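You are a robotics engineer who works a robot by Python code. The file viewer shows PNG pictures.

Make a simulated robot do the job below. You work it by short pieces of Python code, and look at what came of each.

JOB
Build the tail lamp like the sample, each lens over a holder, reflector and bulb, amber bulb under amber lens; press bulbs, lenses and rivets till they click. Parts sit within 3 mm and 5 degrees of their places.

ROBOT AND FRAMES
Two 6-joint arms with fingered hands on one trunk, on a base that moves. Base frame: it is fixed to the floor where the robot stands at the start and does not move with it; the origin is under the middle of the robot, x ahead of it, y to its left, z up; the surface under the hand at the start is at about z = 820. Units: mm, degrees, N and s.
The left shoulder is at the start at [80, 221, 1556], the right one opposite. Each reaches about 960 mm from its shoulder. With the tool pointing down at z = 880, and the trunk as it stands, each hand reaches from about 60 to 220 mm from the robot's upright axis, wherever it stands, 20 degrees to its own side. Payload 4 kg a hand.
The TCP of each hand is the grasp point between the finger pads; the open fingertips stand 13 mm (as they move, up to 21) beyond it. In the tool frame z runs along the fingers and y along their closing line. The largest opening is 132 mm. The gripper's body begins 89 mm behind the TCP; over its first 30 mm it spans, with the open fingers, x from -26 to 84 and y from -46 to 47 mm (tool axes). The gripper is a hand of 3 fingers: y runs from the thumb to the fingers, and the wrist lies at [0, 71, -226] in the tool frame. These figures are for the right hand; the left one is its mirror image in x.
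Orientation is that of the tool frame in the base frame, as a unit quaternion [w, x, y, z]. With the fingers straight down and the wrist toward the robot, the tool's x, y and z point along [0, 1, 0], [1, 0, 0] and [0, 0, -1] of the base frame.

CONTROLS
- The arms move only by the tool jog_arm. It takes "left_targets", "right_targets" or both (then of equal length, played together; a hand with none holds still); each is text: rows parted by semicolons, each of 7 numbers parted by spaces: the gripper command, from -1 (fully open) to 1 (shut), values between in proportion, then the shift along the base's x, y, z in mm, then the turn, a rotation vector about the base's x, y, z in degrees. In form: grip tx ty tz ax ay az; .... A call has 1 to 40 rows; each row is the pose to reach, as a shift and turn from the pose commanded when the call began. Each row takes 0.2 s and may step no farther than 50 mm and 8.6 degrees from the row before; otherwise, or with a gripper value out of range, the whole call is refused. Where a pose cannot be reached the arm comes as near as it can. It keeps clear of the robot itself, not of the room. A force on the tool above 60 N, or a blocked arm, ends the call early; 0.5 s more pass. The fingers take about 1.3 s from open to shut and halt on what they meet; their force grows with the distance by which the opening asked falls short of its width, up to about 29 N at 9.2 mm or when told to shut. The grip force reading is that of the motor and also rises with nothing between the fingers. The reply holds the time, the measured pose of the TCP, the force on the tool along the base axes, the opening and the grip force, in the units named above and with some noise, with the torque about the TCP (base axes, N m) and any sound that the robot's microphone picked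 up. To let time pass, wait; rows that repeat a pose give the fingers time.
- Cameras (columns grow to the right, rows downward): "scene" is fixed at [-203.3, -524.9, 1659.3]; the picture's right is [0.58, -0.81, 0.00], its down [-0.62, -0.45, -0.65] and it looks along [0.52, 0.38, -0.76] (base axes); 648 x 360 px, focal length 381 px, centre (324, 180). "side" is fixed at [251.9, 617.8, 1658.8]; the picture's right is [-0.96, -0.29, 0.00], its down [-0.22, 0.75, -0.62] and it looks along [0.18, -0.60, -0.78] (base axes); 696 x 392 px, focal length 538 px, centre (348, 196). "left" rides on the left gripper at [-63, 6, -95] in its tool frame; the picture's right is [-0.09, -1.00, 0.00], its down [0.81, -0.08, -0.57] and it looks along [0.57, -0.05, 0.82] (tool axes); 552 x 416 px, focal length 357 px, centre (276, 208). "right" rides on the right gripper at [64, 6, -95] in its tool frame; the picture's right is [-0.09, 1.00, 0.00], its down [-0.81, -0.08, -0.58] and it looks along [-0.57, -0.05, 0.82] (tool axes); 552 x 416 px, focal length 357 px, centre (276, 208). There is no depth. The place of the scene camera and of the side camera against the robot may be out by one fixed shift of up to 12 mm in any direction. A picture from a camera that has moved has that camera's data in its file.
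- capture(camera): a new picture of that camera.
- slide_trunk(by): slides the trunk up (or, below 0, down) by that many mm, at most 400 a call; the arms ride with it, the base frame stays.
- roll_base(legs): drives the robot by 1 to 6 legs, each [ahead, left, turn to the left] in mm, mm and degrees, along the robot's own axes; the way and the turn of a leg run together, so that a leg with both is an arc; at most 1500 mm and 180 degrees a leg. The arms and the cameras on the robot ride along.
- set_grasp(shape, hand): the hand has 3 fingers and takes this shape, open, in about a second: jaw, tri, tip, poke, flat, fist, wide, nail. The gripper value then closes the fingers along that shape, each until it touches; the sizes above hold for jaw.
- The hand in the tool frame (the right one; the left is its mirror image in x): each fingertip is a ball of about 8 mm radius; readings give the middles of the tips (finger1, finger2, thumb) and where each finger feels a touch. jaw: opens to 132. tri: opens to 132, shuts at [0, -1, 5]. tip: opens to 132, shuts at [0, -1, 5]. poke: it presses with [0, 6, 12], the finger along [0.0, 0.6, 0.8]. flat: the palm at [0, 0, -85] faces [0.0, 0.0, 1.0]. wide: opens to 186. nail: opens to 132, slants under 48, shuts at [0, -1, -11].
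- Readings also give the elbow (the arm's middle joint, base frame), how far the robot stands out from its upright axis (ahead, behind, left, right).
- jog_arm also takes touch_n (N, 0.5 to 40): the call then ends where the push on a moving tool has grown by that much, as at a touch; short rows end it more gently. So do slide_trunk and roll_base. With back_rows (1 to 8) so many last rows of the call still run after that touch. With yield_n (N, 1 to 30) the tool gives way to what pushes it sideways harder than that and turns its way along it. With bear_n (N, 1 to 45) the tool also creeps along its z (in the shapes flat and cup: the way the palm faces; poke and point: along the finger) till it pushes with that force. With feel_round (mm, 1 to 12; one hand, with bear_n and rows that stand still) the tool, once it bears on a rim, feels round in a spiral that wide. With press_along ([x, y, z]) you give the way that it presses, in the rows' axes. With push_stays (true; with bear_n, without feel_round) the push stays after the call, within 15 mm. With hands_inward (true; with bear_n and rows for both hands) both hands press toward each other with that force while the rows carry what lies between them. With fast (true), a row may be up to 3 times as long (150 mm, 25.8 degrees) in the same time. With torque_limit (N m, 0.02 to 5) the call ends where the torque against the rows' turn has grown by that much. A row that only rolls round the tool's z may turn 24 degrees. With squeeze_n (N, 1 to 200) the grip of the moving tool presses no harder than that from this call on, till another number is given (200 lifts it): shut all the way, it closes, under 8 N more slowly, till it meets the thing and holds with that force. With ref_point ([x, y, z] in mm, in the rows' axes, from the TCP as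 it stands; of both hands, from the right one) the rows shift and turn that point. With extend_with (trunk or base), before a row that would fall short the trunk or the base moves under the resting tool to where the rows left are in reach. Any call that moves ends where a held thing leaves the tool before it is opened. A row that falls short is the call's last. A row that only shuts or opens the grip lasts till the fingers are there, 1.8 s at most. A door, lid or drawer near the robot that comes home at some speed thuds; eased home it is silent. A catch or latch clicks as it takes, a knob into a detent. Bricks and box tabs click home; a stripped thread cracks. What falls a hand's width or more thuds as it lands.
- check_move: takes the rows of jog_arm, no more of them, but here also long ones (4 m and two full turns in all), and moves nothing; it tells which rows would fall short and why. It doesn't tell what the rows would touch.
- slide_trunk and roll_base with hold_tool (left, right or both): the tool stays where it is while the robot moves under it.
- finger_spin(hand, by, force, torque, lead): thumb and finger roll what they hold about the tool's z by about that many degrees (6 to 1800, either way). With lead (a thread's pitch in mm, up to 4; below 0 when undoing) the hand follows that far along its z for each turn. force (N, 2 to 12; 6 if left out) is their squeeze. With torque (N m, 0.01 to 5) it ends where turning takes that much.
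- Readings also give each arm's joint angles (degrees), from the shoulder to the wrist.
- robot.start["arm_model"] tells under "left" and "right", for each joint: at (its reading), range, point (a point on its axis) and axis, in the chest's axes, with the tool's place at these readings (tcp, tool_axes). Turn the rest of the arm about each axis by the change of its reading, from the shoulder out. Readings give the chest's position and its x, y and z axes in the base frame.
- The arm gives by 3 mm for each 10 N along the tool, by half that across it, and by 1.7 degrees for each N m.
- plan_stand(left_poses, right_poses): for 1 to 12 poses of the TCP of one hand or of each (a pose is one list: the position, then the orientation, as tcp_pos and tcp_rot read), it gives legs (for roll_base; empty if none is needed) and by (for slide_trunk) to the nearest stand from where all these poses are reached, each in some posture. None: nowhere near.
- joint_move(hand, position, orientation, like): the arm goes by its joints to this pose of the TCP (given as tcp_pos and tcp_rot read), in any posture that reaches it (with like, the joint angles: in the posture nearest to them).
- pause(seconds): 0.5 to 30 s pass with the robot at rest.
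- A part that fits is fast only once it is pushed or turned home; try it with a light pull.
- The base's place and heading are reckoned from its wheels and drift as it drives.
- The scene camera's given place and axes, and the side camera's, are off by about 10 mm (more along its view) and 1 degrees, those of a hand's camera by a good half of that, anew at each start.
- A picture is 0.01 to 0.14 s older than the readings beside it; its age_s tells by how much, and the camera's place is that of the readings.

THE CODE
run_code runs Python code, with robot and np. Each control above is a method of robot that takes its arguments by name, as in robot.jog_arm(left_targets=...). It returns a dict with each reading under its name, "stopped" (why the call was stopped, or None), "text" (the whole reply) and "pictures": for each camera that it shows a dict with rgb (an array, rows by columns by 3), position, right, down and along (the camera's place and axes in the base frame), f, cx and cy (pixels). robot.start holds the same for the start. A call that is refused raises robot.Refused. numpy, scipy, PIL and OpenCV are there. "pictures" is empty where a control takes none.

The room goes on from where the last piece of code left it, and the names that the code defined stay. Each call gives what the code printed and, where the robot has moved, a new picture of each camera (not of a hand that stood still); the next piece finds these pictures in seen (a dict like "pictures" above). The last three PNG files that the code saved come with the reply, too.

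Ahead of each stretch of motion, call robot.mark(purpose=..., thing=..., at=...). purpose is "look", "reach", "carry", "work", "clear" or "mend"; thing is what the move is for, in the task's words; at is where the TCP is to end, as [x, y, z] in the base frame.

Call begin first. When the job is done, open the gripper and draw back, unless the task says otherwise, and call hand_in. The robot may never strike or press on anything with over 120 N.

Request:
begin()

```text
The code runs in /workdir/runs/start0.
clock: 0.0
left_tcp_pos: [564.1, -63.9, 985.7]
left_tcp_rot: [-0.001, 0.707, 0.707, 0.0]
left_ft_force: [1.0, 0.0, -0.5]
left_wrist_torque: [-0.01, -0.01, 0.0]
left_width: 131.9
left_gripper_force: 0.1
left_shape: jaw
left_fingertips: [[-11.8, 74.0, 5.2], [12.0, 74.1, 4.8], [-0.1, -74.9, 3.3]]
left_joint angles: [-27.3, 44.8, 0.0, 34.3, 18.8, -114.5, 29.6]
left_elbow: [342.9, 87.1, 1317.8]
right_tcp_pos: [569.2, -400.8, 942.4]
right_tcp_rot: [-0.002, 0.707, 0.707, 0.0]
right_ft_force: [0.3, 0.3, -0.8]
right_wrist_torque: [-0.02, 0.01, -0.01]
right_width: 131.9
right_gripper_force: 0.1
right_shape: jaw
right_fingertips: [[12.3, 74.2, 5.2], [-12.6, 74.4, 5.0], [0.0, -75.2, 3.9]]
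right_joint angles: [17.7, 37.2, 0.0, 40.7, -12.5, -115.8, -19.3]
right_elbow: [324.8, -299.5, 1280.1]
trunk travel left (down, up): [-808.0, 32.0]
robot x, y, heading: [1.3, 1.3, 0.0]
stands out: [702.0, 290.0, 315.0, 450.0]
chest position: [5.3, -2.2, 1555.7]
chest axes: [[1.0, 0.0, -0.0034], [0.0, 1.0, 0.0013], [0.0034, -0.0013, 1.0]]
at 0 s; pictures: scene, right, left, side
```

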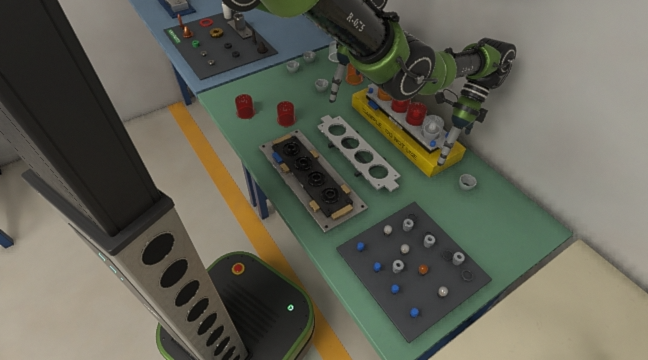

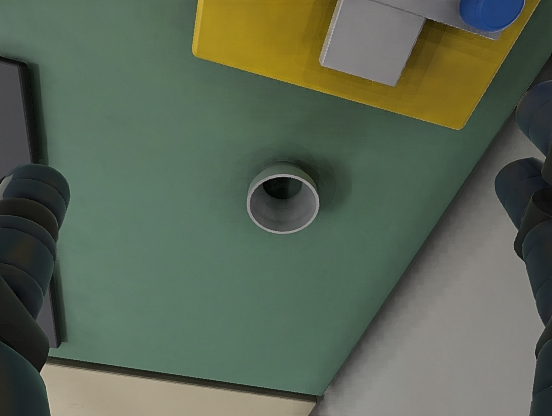

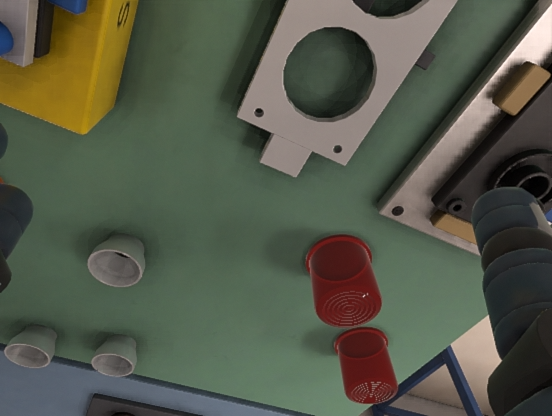

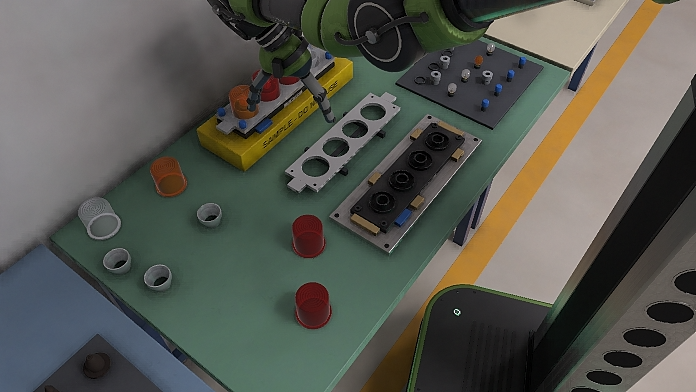

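```python
import numpy as np, cv2, os
from PIL import Image
print(os.getcwd())
S=robot.start
print(S.keys())
P=S['pictures']
for k,v in P.items():
    print(k,{a:(b if a!='rgb' else b.shape) for a,b in v.items()})
def crop(pic,x0,y0,x1,y1,s,name):
    im=pic['rgb'][y0:y1,x0:x1]
    im=cv2.resize(im,None,fx=s,fy=s,interpolation=cv2.INTER_CUBIC)
    Image.fromarray(im).save(name)
crop(P['scene'],220,40,520,350,4,'a.png')
crop(P['side'],170,20,570,270,4,'b.png')
crop(P['side'],40,130,360,350,4,'c.png')
print(S['arm_model'])
```

```text
/workdir/runs/start0
dict_keys(['stopped', 'text', 'clock', 'left_tcp_pos', 'left_tcp_rot', 'left_ft_force', 'left_wrist_torque', 'left_width', 'left_gripper_force', 'left_shape', 'left_fingertips', 'left_joint angles', 'left_elbow', 'right_tcp_pos', 'right_tcp_rot', 'right_ft_force', 'right_wrist_torque', 'right_width', 'right_gripper_force', 'right_shape', 'right_fingertips', 'right_joint angles', 'right_elbow', 'trunk travel left (down, up)', 'robot x, y, heading', 'stands out', 'chest position', 'chest axes', 'pictures', 'arm_model'])
scene {'position': array([-203.3, -524.9, 1659.3]), 'right': array([ 0.5843, -0.8116,  0.    ]), 'down': array([-0.6201, -0.4465, -0.6451]), 'along': array([ 0.5235,  0.3769, -0.7641]), 'f': 380.8, 'cx': 324.0, 'cy': 180.0, 'age_s': 0.078, 'rgb': (360, 648, 3)}
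right {'position': array([ 575.3, -335.6, 1038.2]), 'right': array([ 0.9958, -0.092 , -0.0017]), 'down': array([-0.0744, -0.8152,  0.5744]), 'along': array([-0.0541, -0.5718, -0.8186]), 'f': 356.6, 'cx': 276.0, 'cy': 208.0, 'age_s': 0.069, 'rgb': (416, 552, 3)}
left {'position': array([ 570.9, -127.3, 1080.2]), 'right': array([-9.959e-01, -9.010e-02,  8.000e-04]), 'down': array([-0.0732,  0.8137,  0.5765]), 'along': array([-0.0526,  0.5742, -0.8171]), 'f': 356.6, 'cx': 276.0, 'cy': 208.0, 'age_s': 0.089, 'rgb': (416, 552, 3)}
side {'position': array([ 251.9,  617.8, 1658.8]), 'right': array([-0.9578, -0.2874,  0.    ]), 'down': array([-0.2247,  0.7487, -0.6237]), 'along': array([ 0.1793, -0.5974, -0.7817]), 'f': 538.5, 'cx': 348.0, 'cy': 196.0, 'age_s': 0.098, 'rgb': (392, 696, 3)}
{'left': {'at': [-27.29, 44.78, 0.0, 34.29, 18.83, -114.45, 29.6], 'range': [[-107.0, 107.0], [-66.0, 124.0], [0.0, 0.0], [2.0, 147.0], [-164.0, 164.0], [-115.0, 115.0], [-172.0, 172.0]], 'point': [[74.3, 223.0, 103.7], [74.7, 222.9, 0.1], [145.4, 186.4, -79.5], [334.2, 89.1, -238.3], [423.5, 43.1, -295.9], [626.6, -61.7, -339.2], [581.9, -61.7, -393.1]], 'axis': [[-0.0034, 0.0013, 1.0], [-0.4585, -0.8887, -0.0004], [0.0, 0.0, 0.0], [-0.4585, -0.8887, -0.0004], [-0.8732, 0.4504, 0.186], [-0.3806, -0.8688, 0.3167], [0.6385, 0.0009, 0.7697]], 'slides': [False, False, False, False, False, False, False], 'tcp': [557.2, -62.0, -565.2], 'tool_axes': [[0.0005, 1.0, -0.0015], [1.0, -0.0005, 0.0056], [0.0056, -0.0015, -1.0]]}, 'right': {'at': [17.72, 37.19, 0.0, 40.69, -12.54, -115.83, -19.3], 'range': [[-107.0, 107.0], [-66.0, 124.0], [0.0, 0.0], [2.0, 147.0], [-164.0, 164.0], [-115.0, 115.0], [-172.0, 172.0]], 'point': [[74.3, -218.7, 104.3], [74.7, -218.8, 0.7], [139.8, -239.6, -88.7], [320.3, -297.4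, -274.2], [414.8, -327.6, -333.9], [631.6, -396.9, -382.0], [586.9, -397.0, -435.8]], 'axis': [[0.0034, -0.0013, -1.0], [-0.3044, -0.9525, 0.0002], [0.0, 0.0, 0.0], [-0.3044, -0.9525, 0.0002], [0.932, -0.2979, -0.2066], [-0.2545, -0.9434, 0.2126], [-0.6385, -0.0012, -0.7697]], 'slides': [False, False, False, False, False, False, False], 'tcp': [562.2, -397.2, -608.0], 'tool_axes': [[0.0001, 1.0, -0.0016], [1.0, -0.0001, 0.0056], [0.0056, -0.0016, -1.0]]}}
at 0 s; pictures: a.png, b.png, c.png
```

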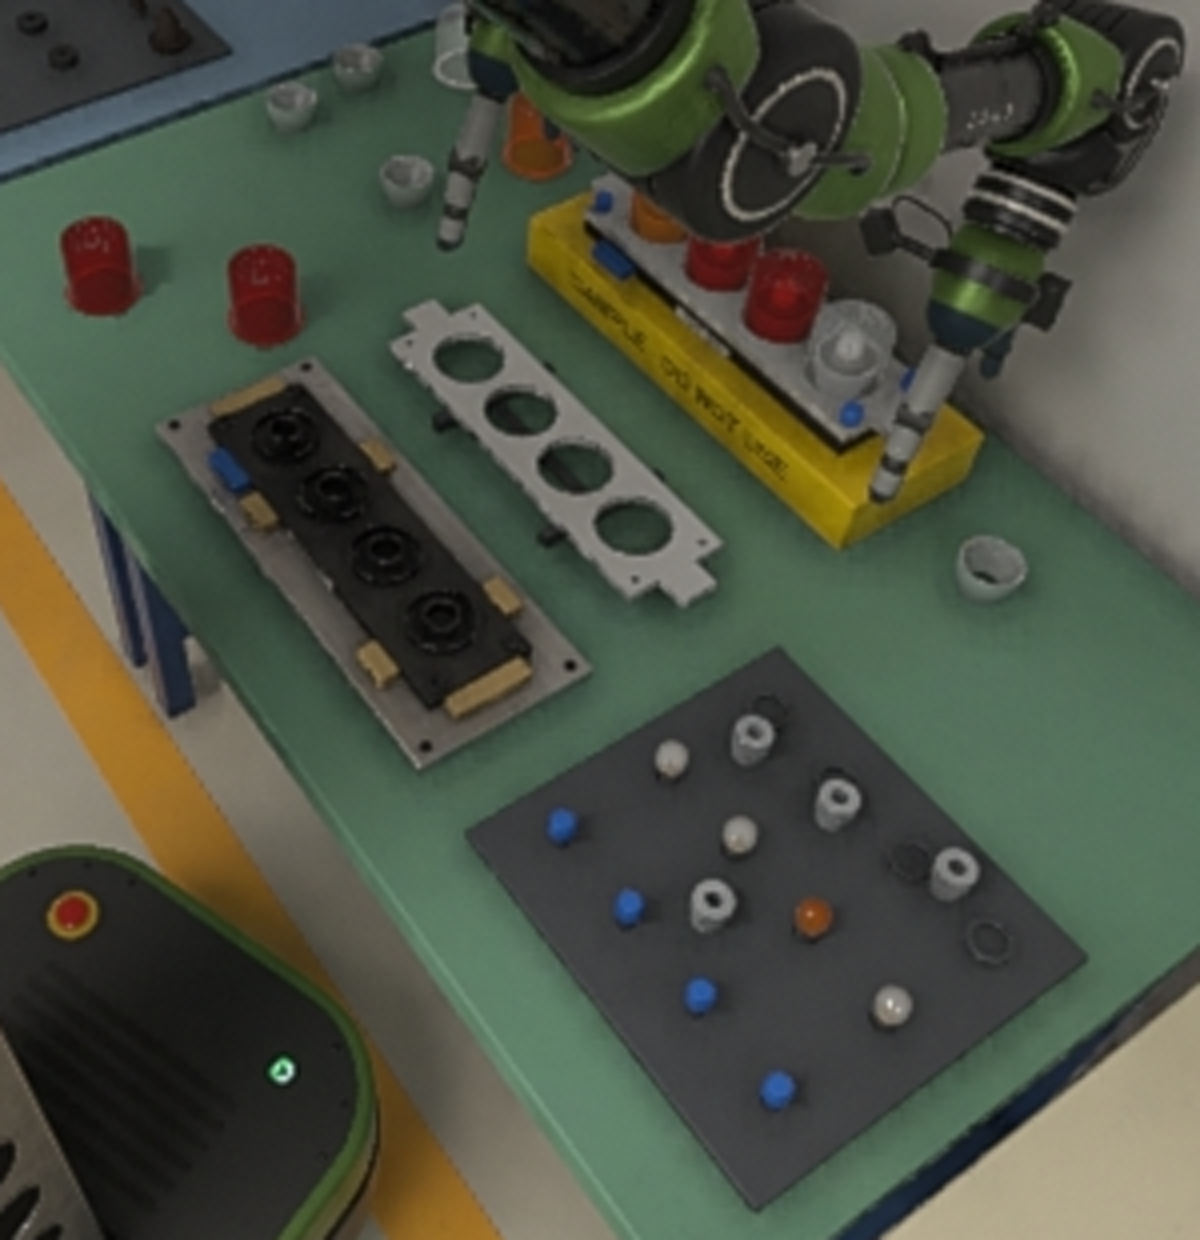

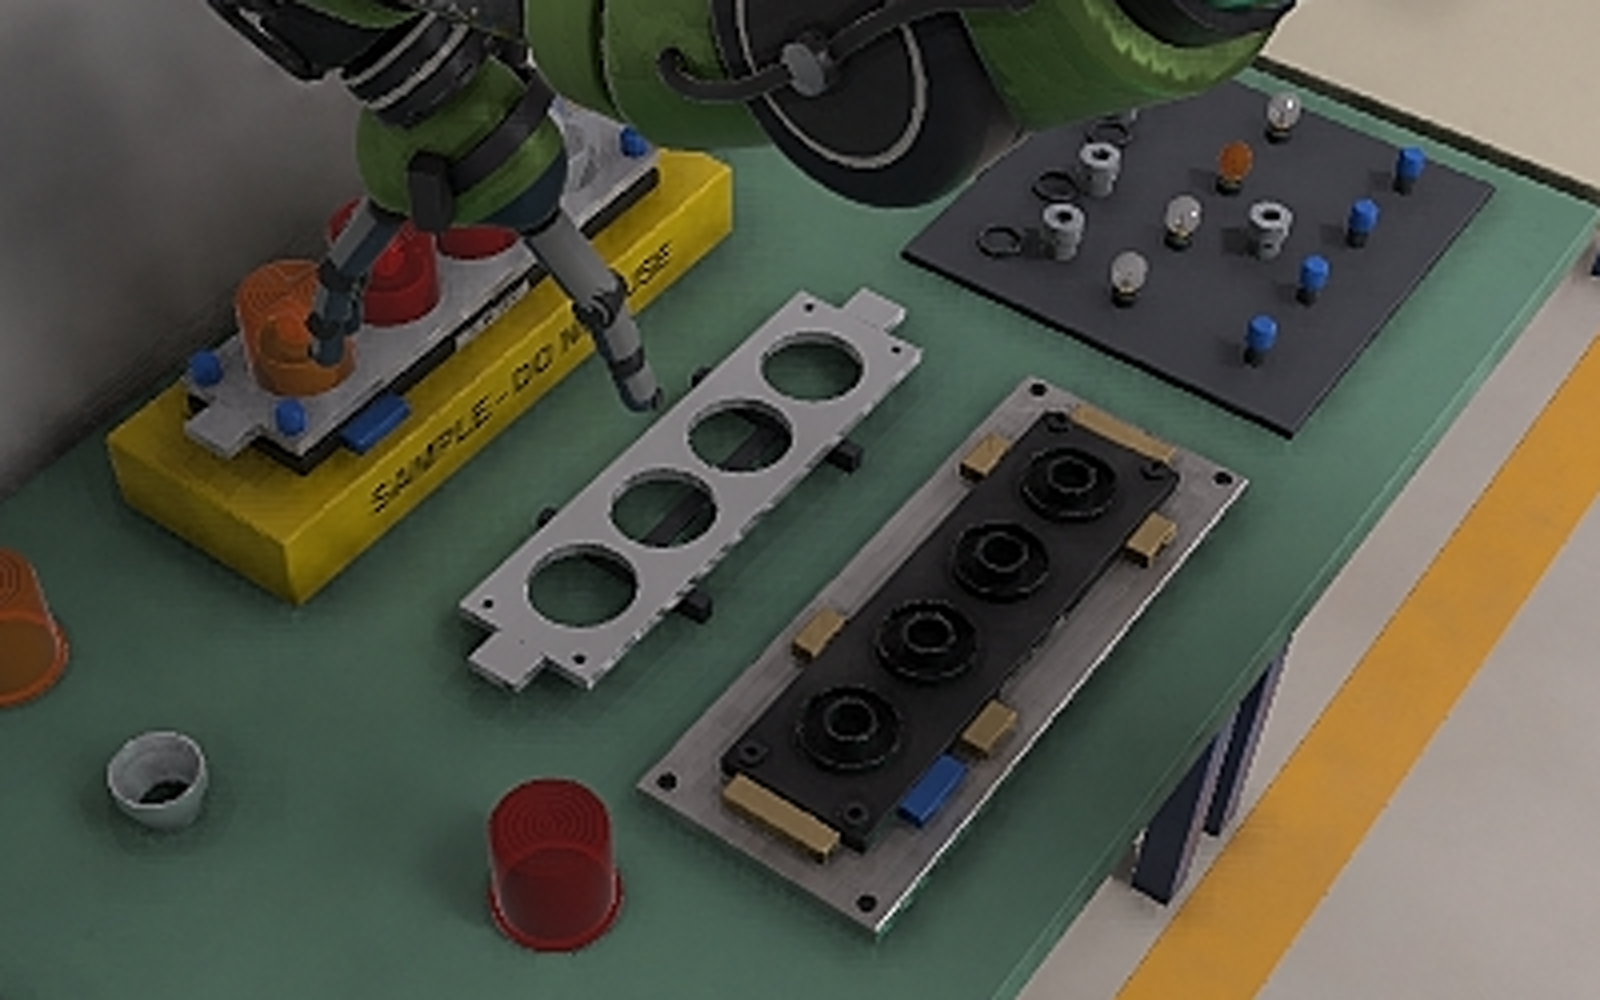

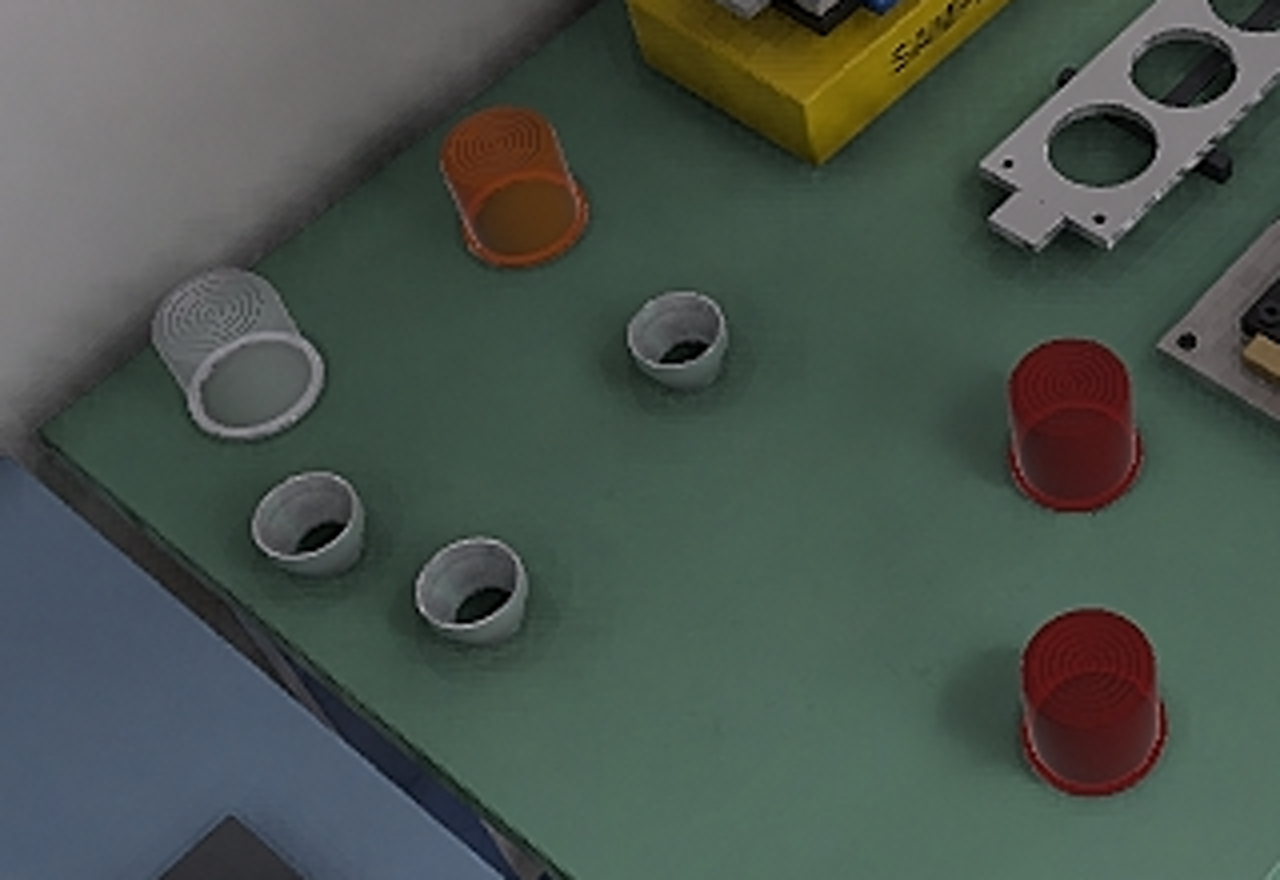

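```python
def avgcap(cam,n=8):
    ims=[];p=None
    for i in range(n):
        r=robot.capture(camera=cam)
        p=r['pictures'][cam]
        ims.append(p['rgb'].astype(np.float32))
    q=dict(p); q['rgb']=np.clip(np.mean(ims,0),0,255).astype(np.uint8)
    q['f32']=np.mean(ims,0)
    return q,r
A0={}
for c in ['scene','side','left','right']:
    A0[c],r=avgcap(c,6)
print(r['text'])
def crop(pic,x0,y0,x1,y1,s,name,gamma=1.0,grid=0):
    im=pic['rgb'][y0:y1,x0:x1]
    im=cv2.resize(im,None,fx=s,fy=s,interpolation=cv2.INTER_CUBIC)
    if gamma!=1.0:
        im=(255*(im/255.)**gamma).astype(np.uint8)
    im=np.ascontiguousarray(im)
    if grid:
        for x in range((x0//grid+1)*grid,x1,grid):
            X=int((x-x0+0.5)*s); cv2.line(im,(X,0),(X,8),(255,255,0),1); cv2.putText(im,str(x),(X-12,20),0,0.4,(255,255,0),1)
        for y in range((y0//grid+1)*grid,y1,grid):
            Y=int((y-y0+0.5)*s); cv2.line(im,(0,Y),(8,Y),(255,255,0),1); cv2.putText(im,str(y),(10,Y+4),0,0.4,(255,255,0),1)
    Image.fromarray(im).save(name)
crop(A0['side'],190,40,370,180,7,'a.png',0.7,10)
crop(A0['side'],385,30,555,140,8,'b.png',0.7,10)
crop(A0['side'],320,105,490,260,7,'c.png',0.6,10)
```

```text
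taken
at 0 s; pictures: a.png, b.png, c.png
```

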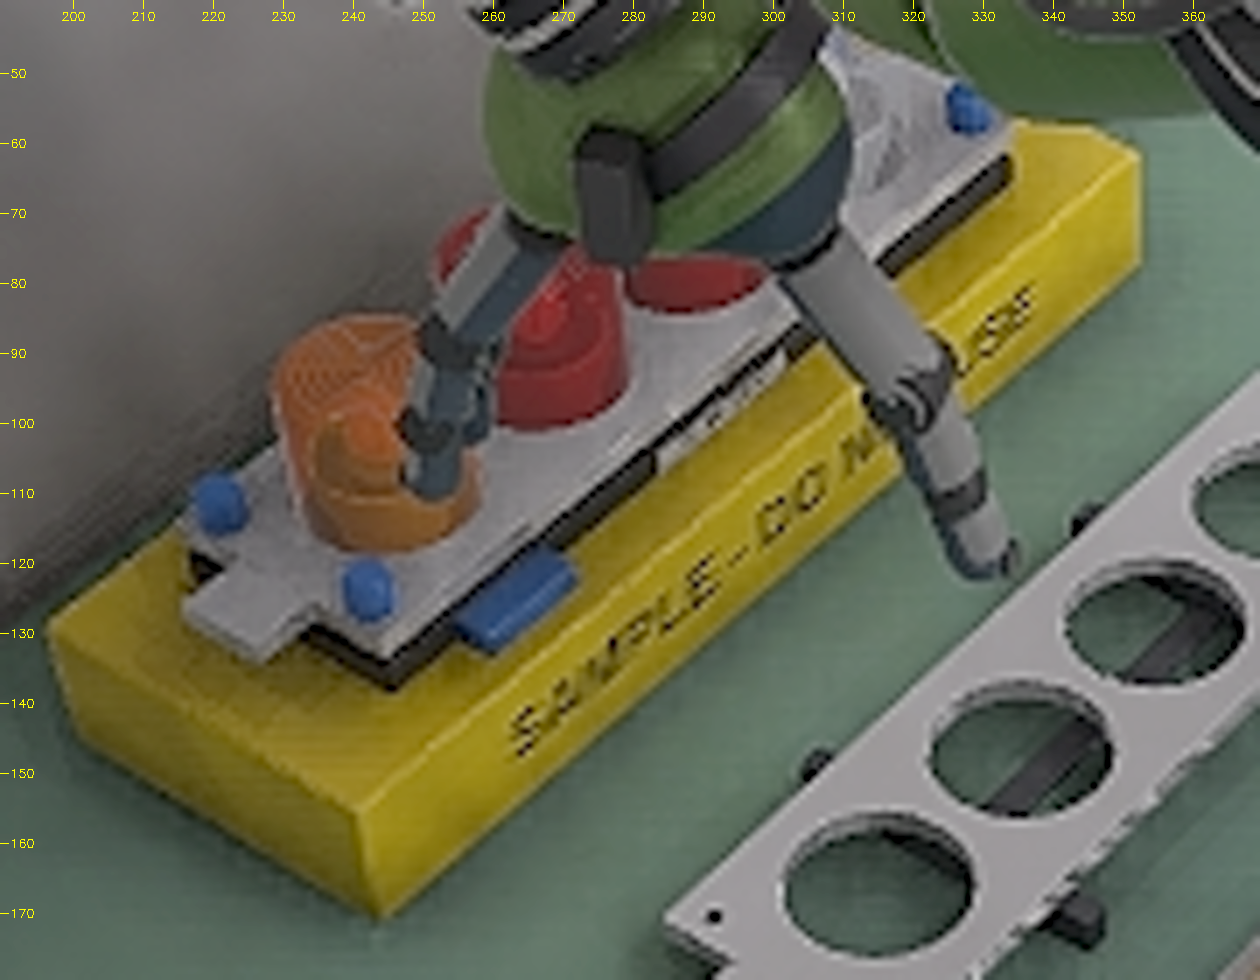

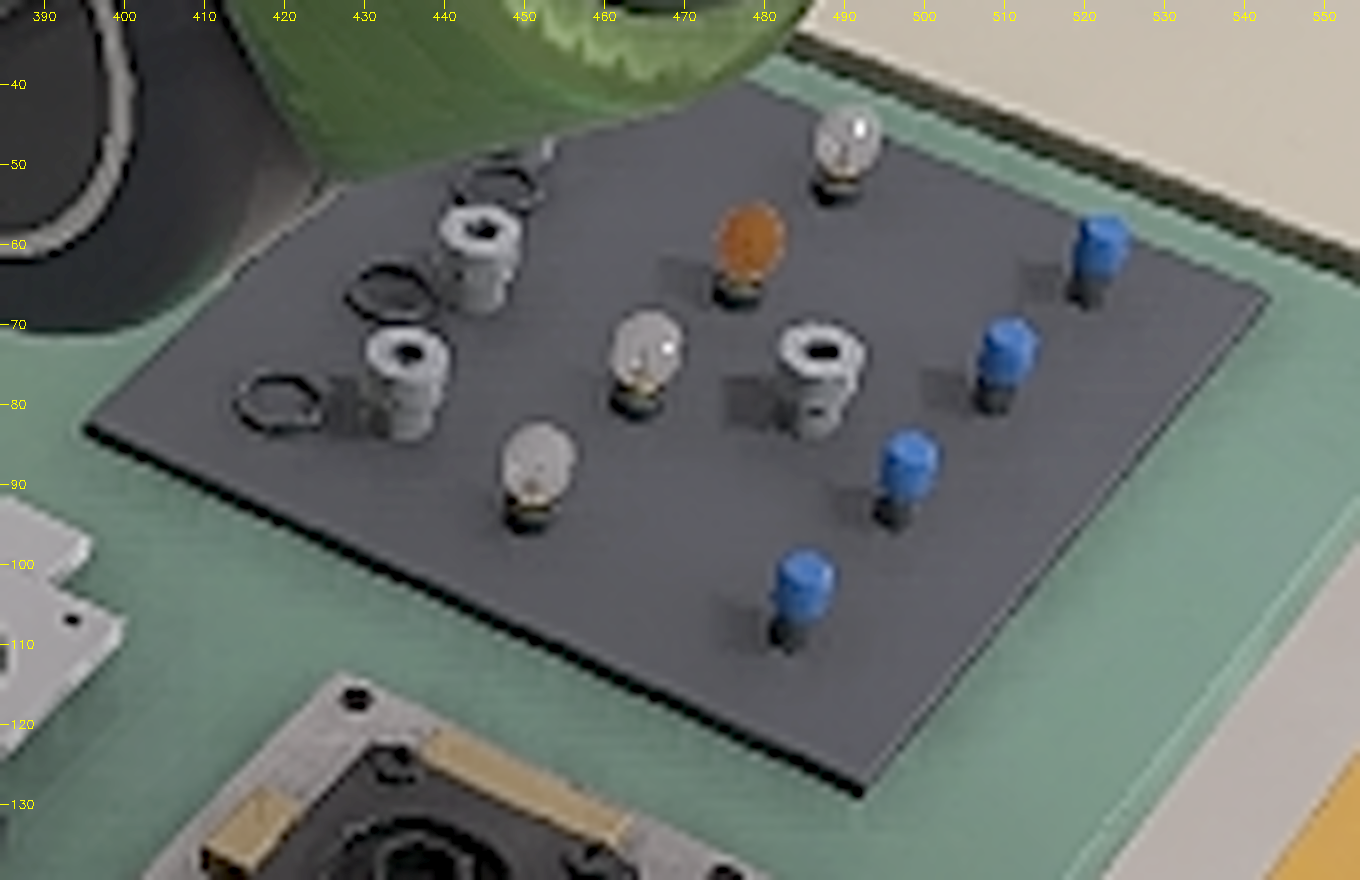

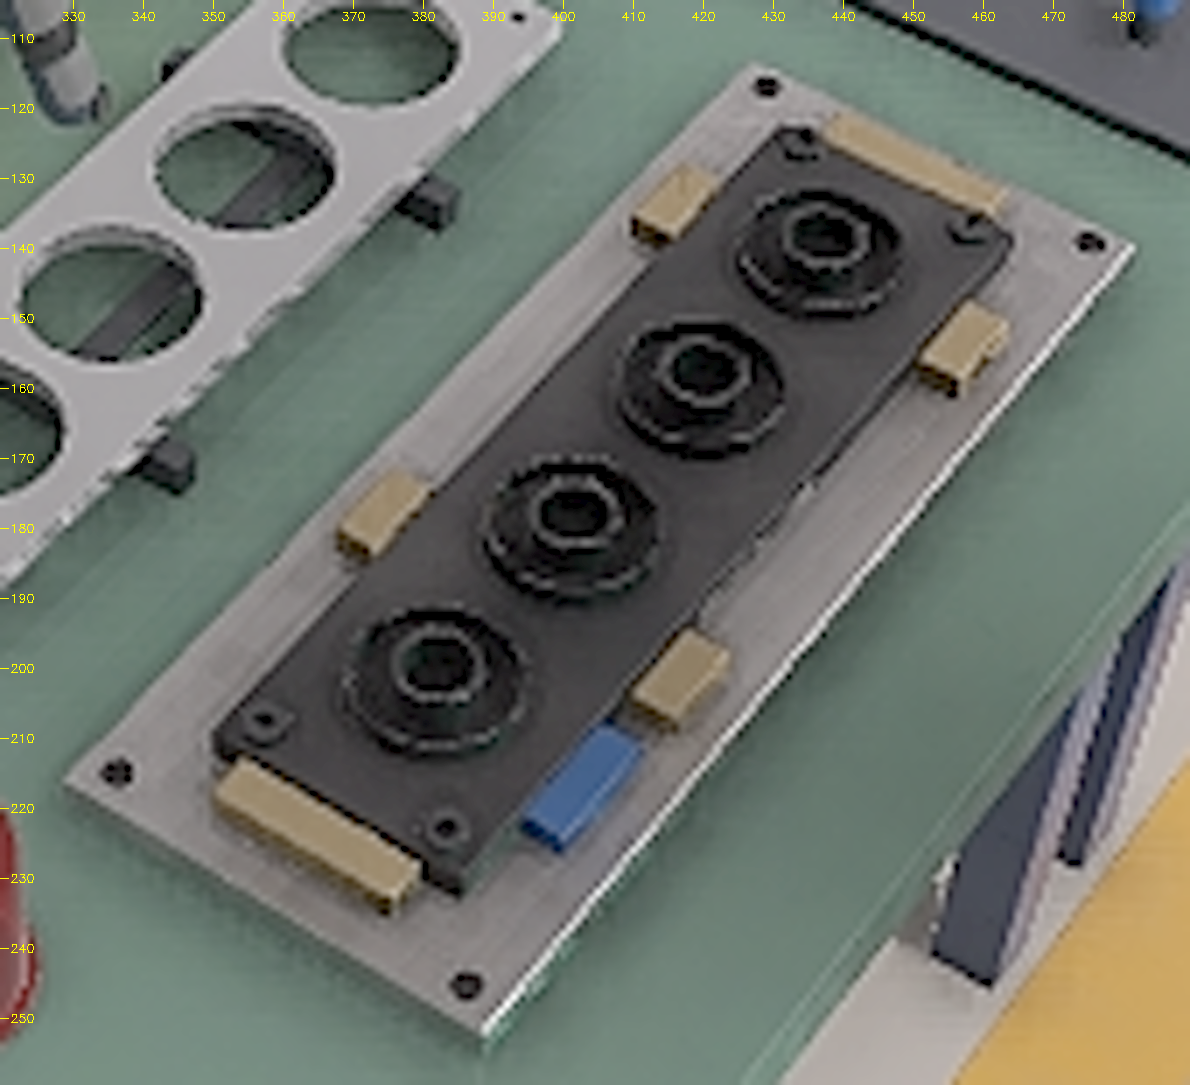

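```python
from scipy.spatial.transform import Rotation as Rot
def ray(p,u,v):
    d=p['along']+p['right']*(u-p['cx'])/p['f']+p['down']*(v-p['cy'])/p['f']
    return p['position'],d/np.linalg.norm(d)
def onz(p,u,v,z):
    o,d=ray(p,u,v); return o+d*(z-o[2])/d[2]
def proj(p,X):
    d=np.asarray(X,float)-p['position']
    z=d@p['along']
    return np.stack([p['cx']+p['f']*(d@p['right'])/z,p['cy']+p['f']*(d@p['down'])/z],-1)
crop(A0['scene'],250,100,410,240,8,'a.png',0.6,10)
crop(A0['scene'],330,195,500,345,7,'b.png',0.7,10)
crop(A0['scene'],330,55,490,200,8,'c.png',0.7,10)
```

```text
at 0 s; pictures: a.png, b.png, c.png
```

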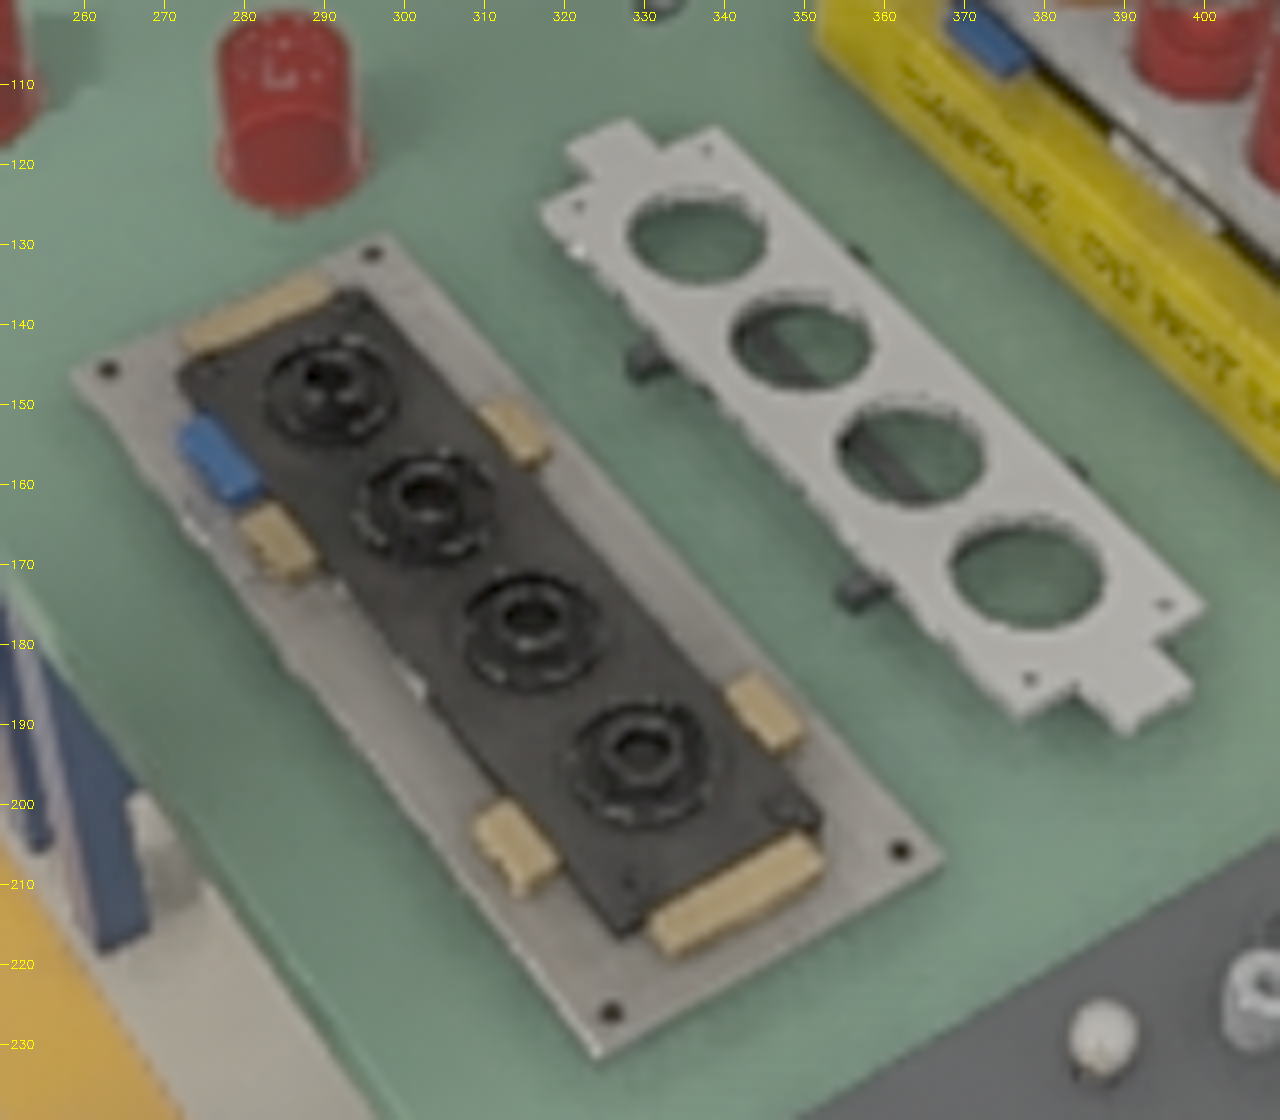

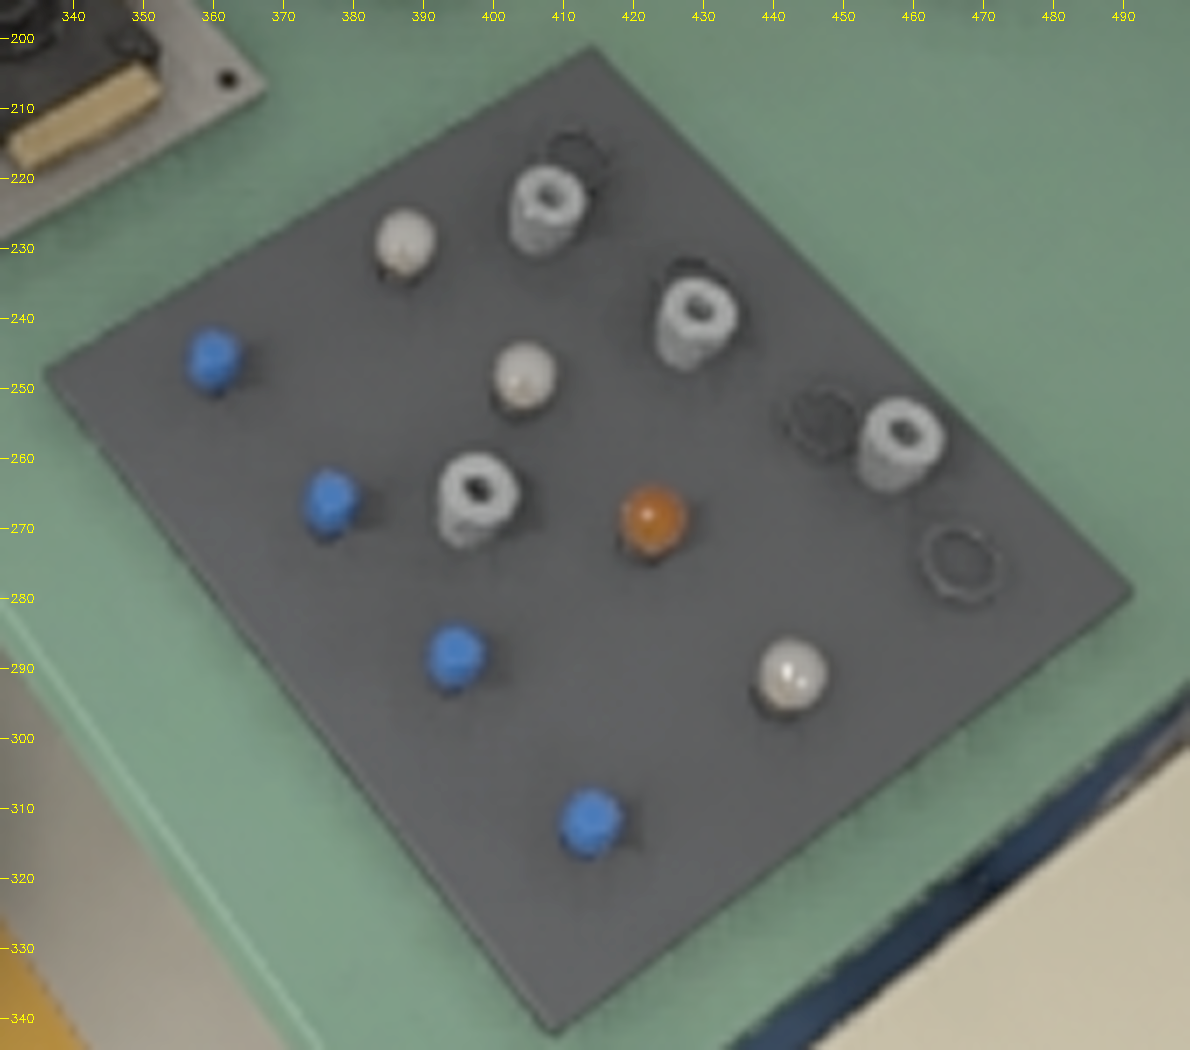

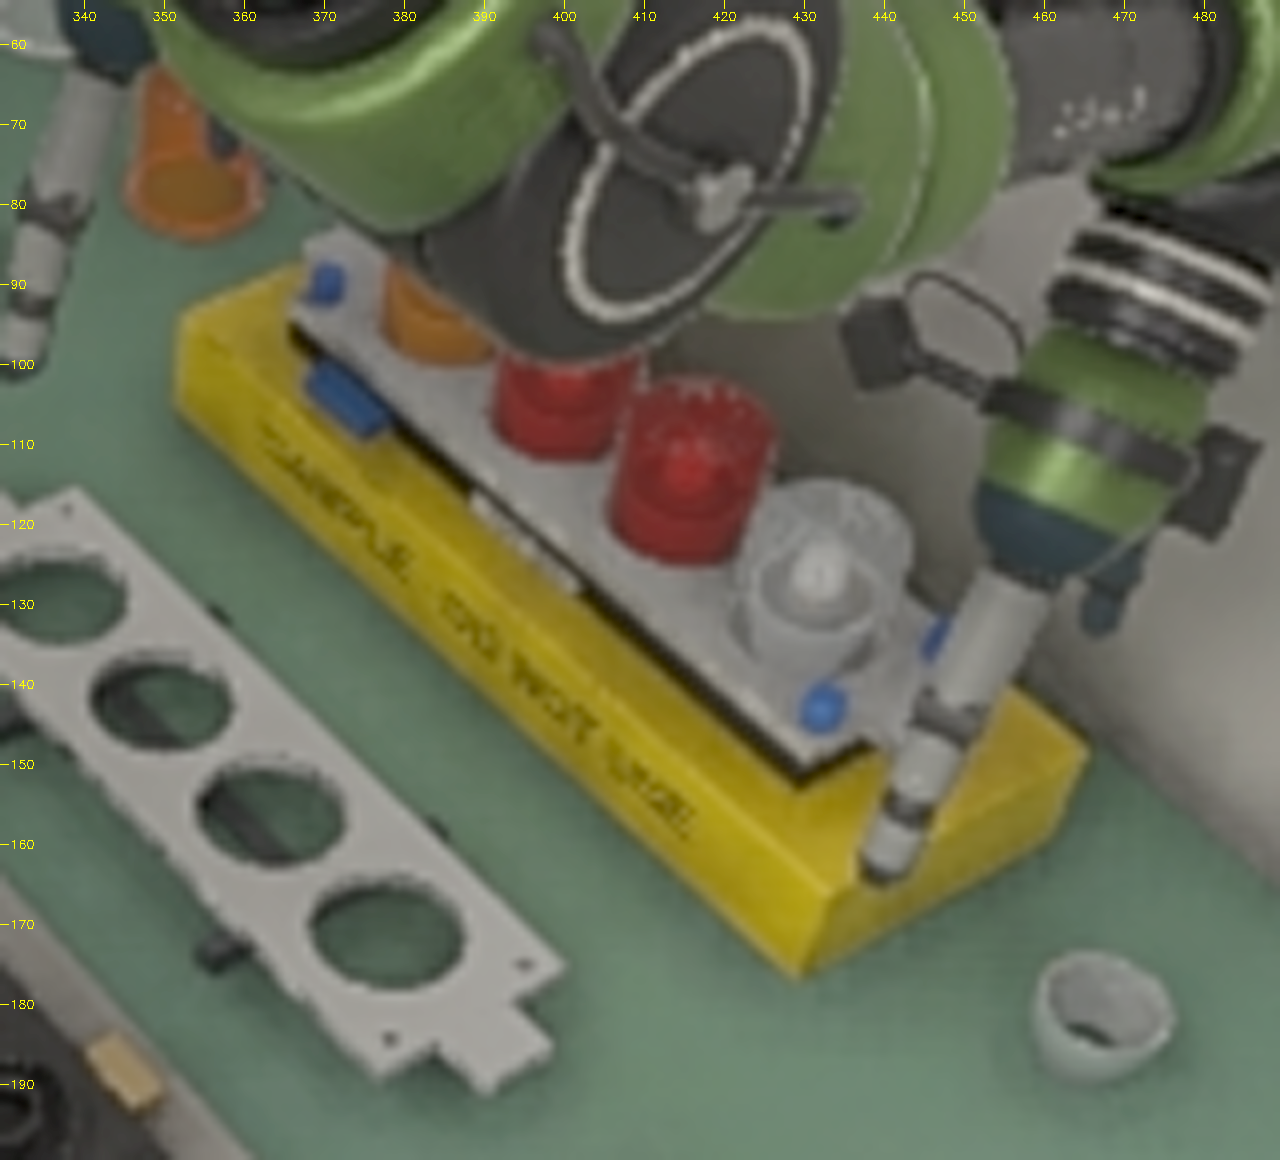

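```python
crop(A0['left'],0,0,552,416,2.5,'a.png',0.7,20)
crop(A0['right'],0,0,552,416,2.5,'b.png',0.7,20)
crop(A0['scene'],220,30,380,140,8,'c.png',0.7,10)
```

```text
at 0 s; pictures: a.png, b.png, c.png
```

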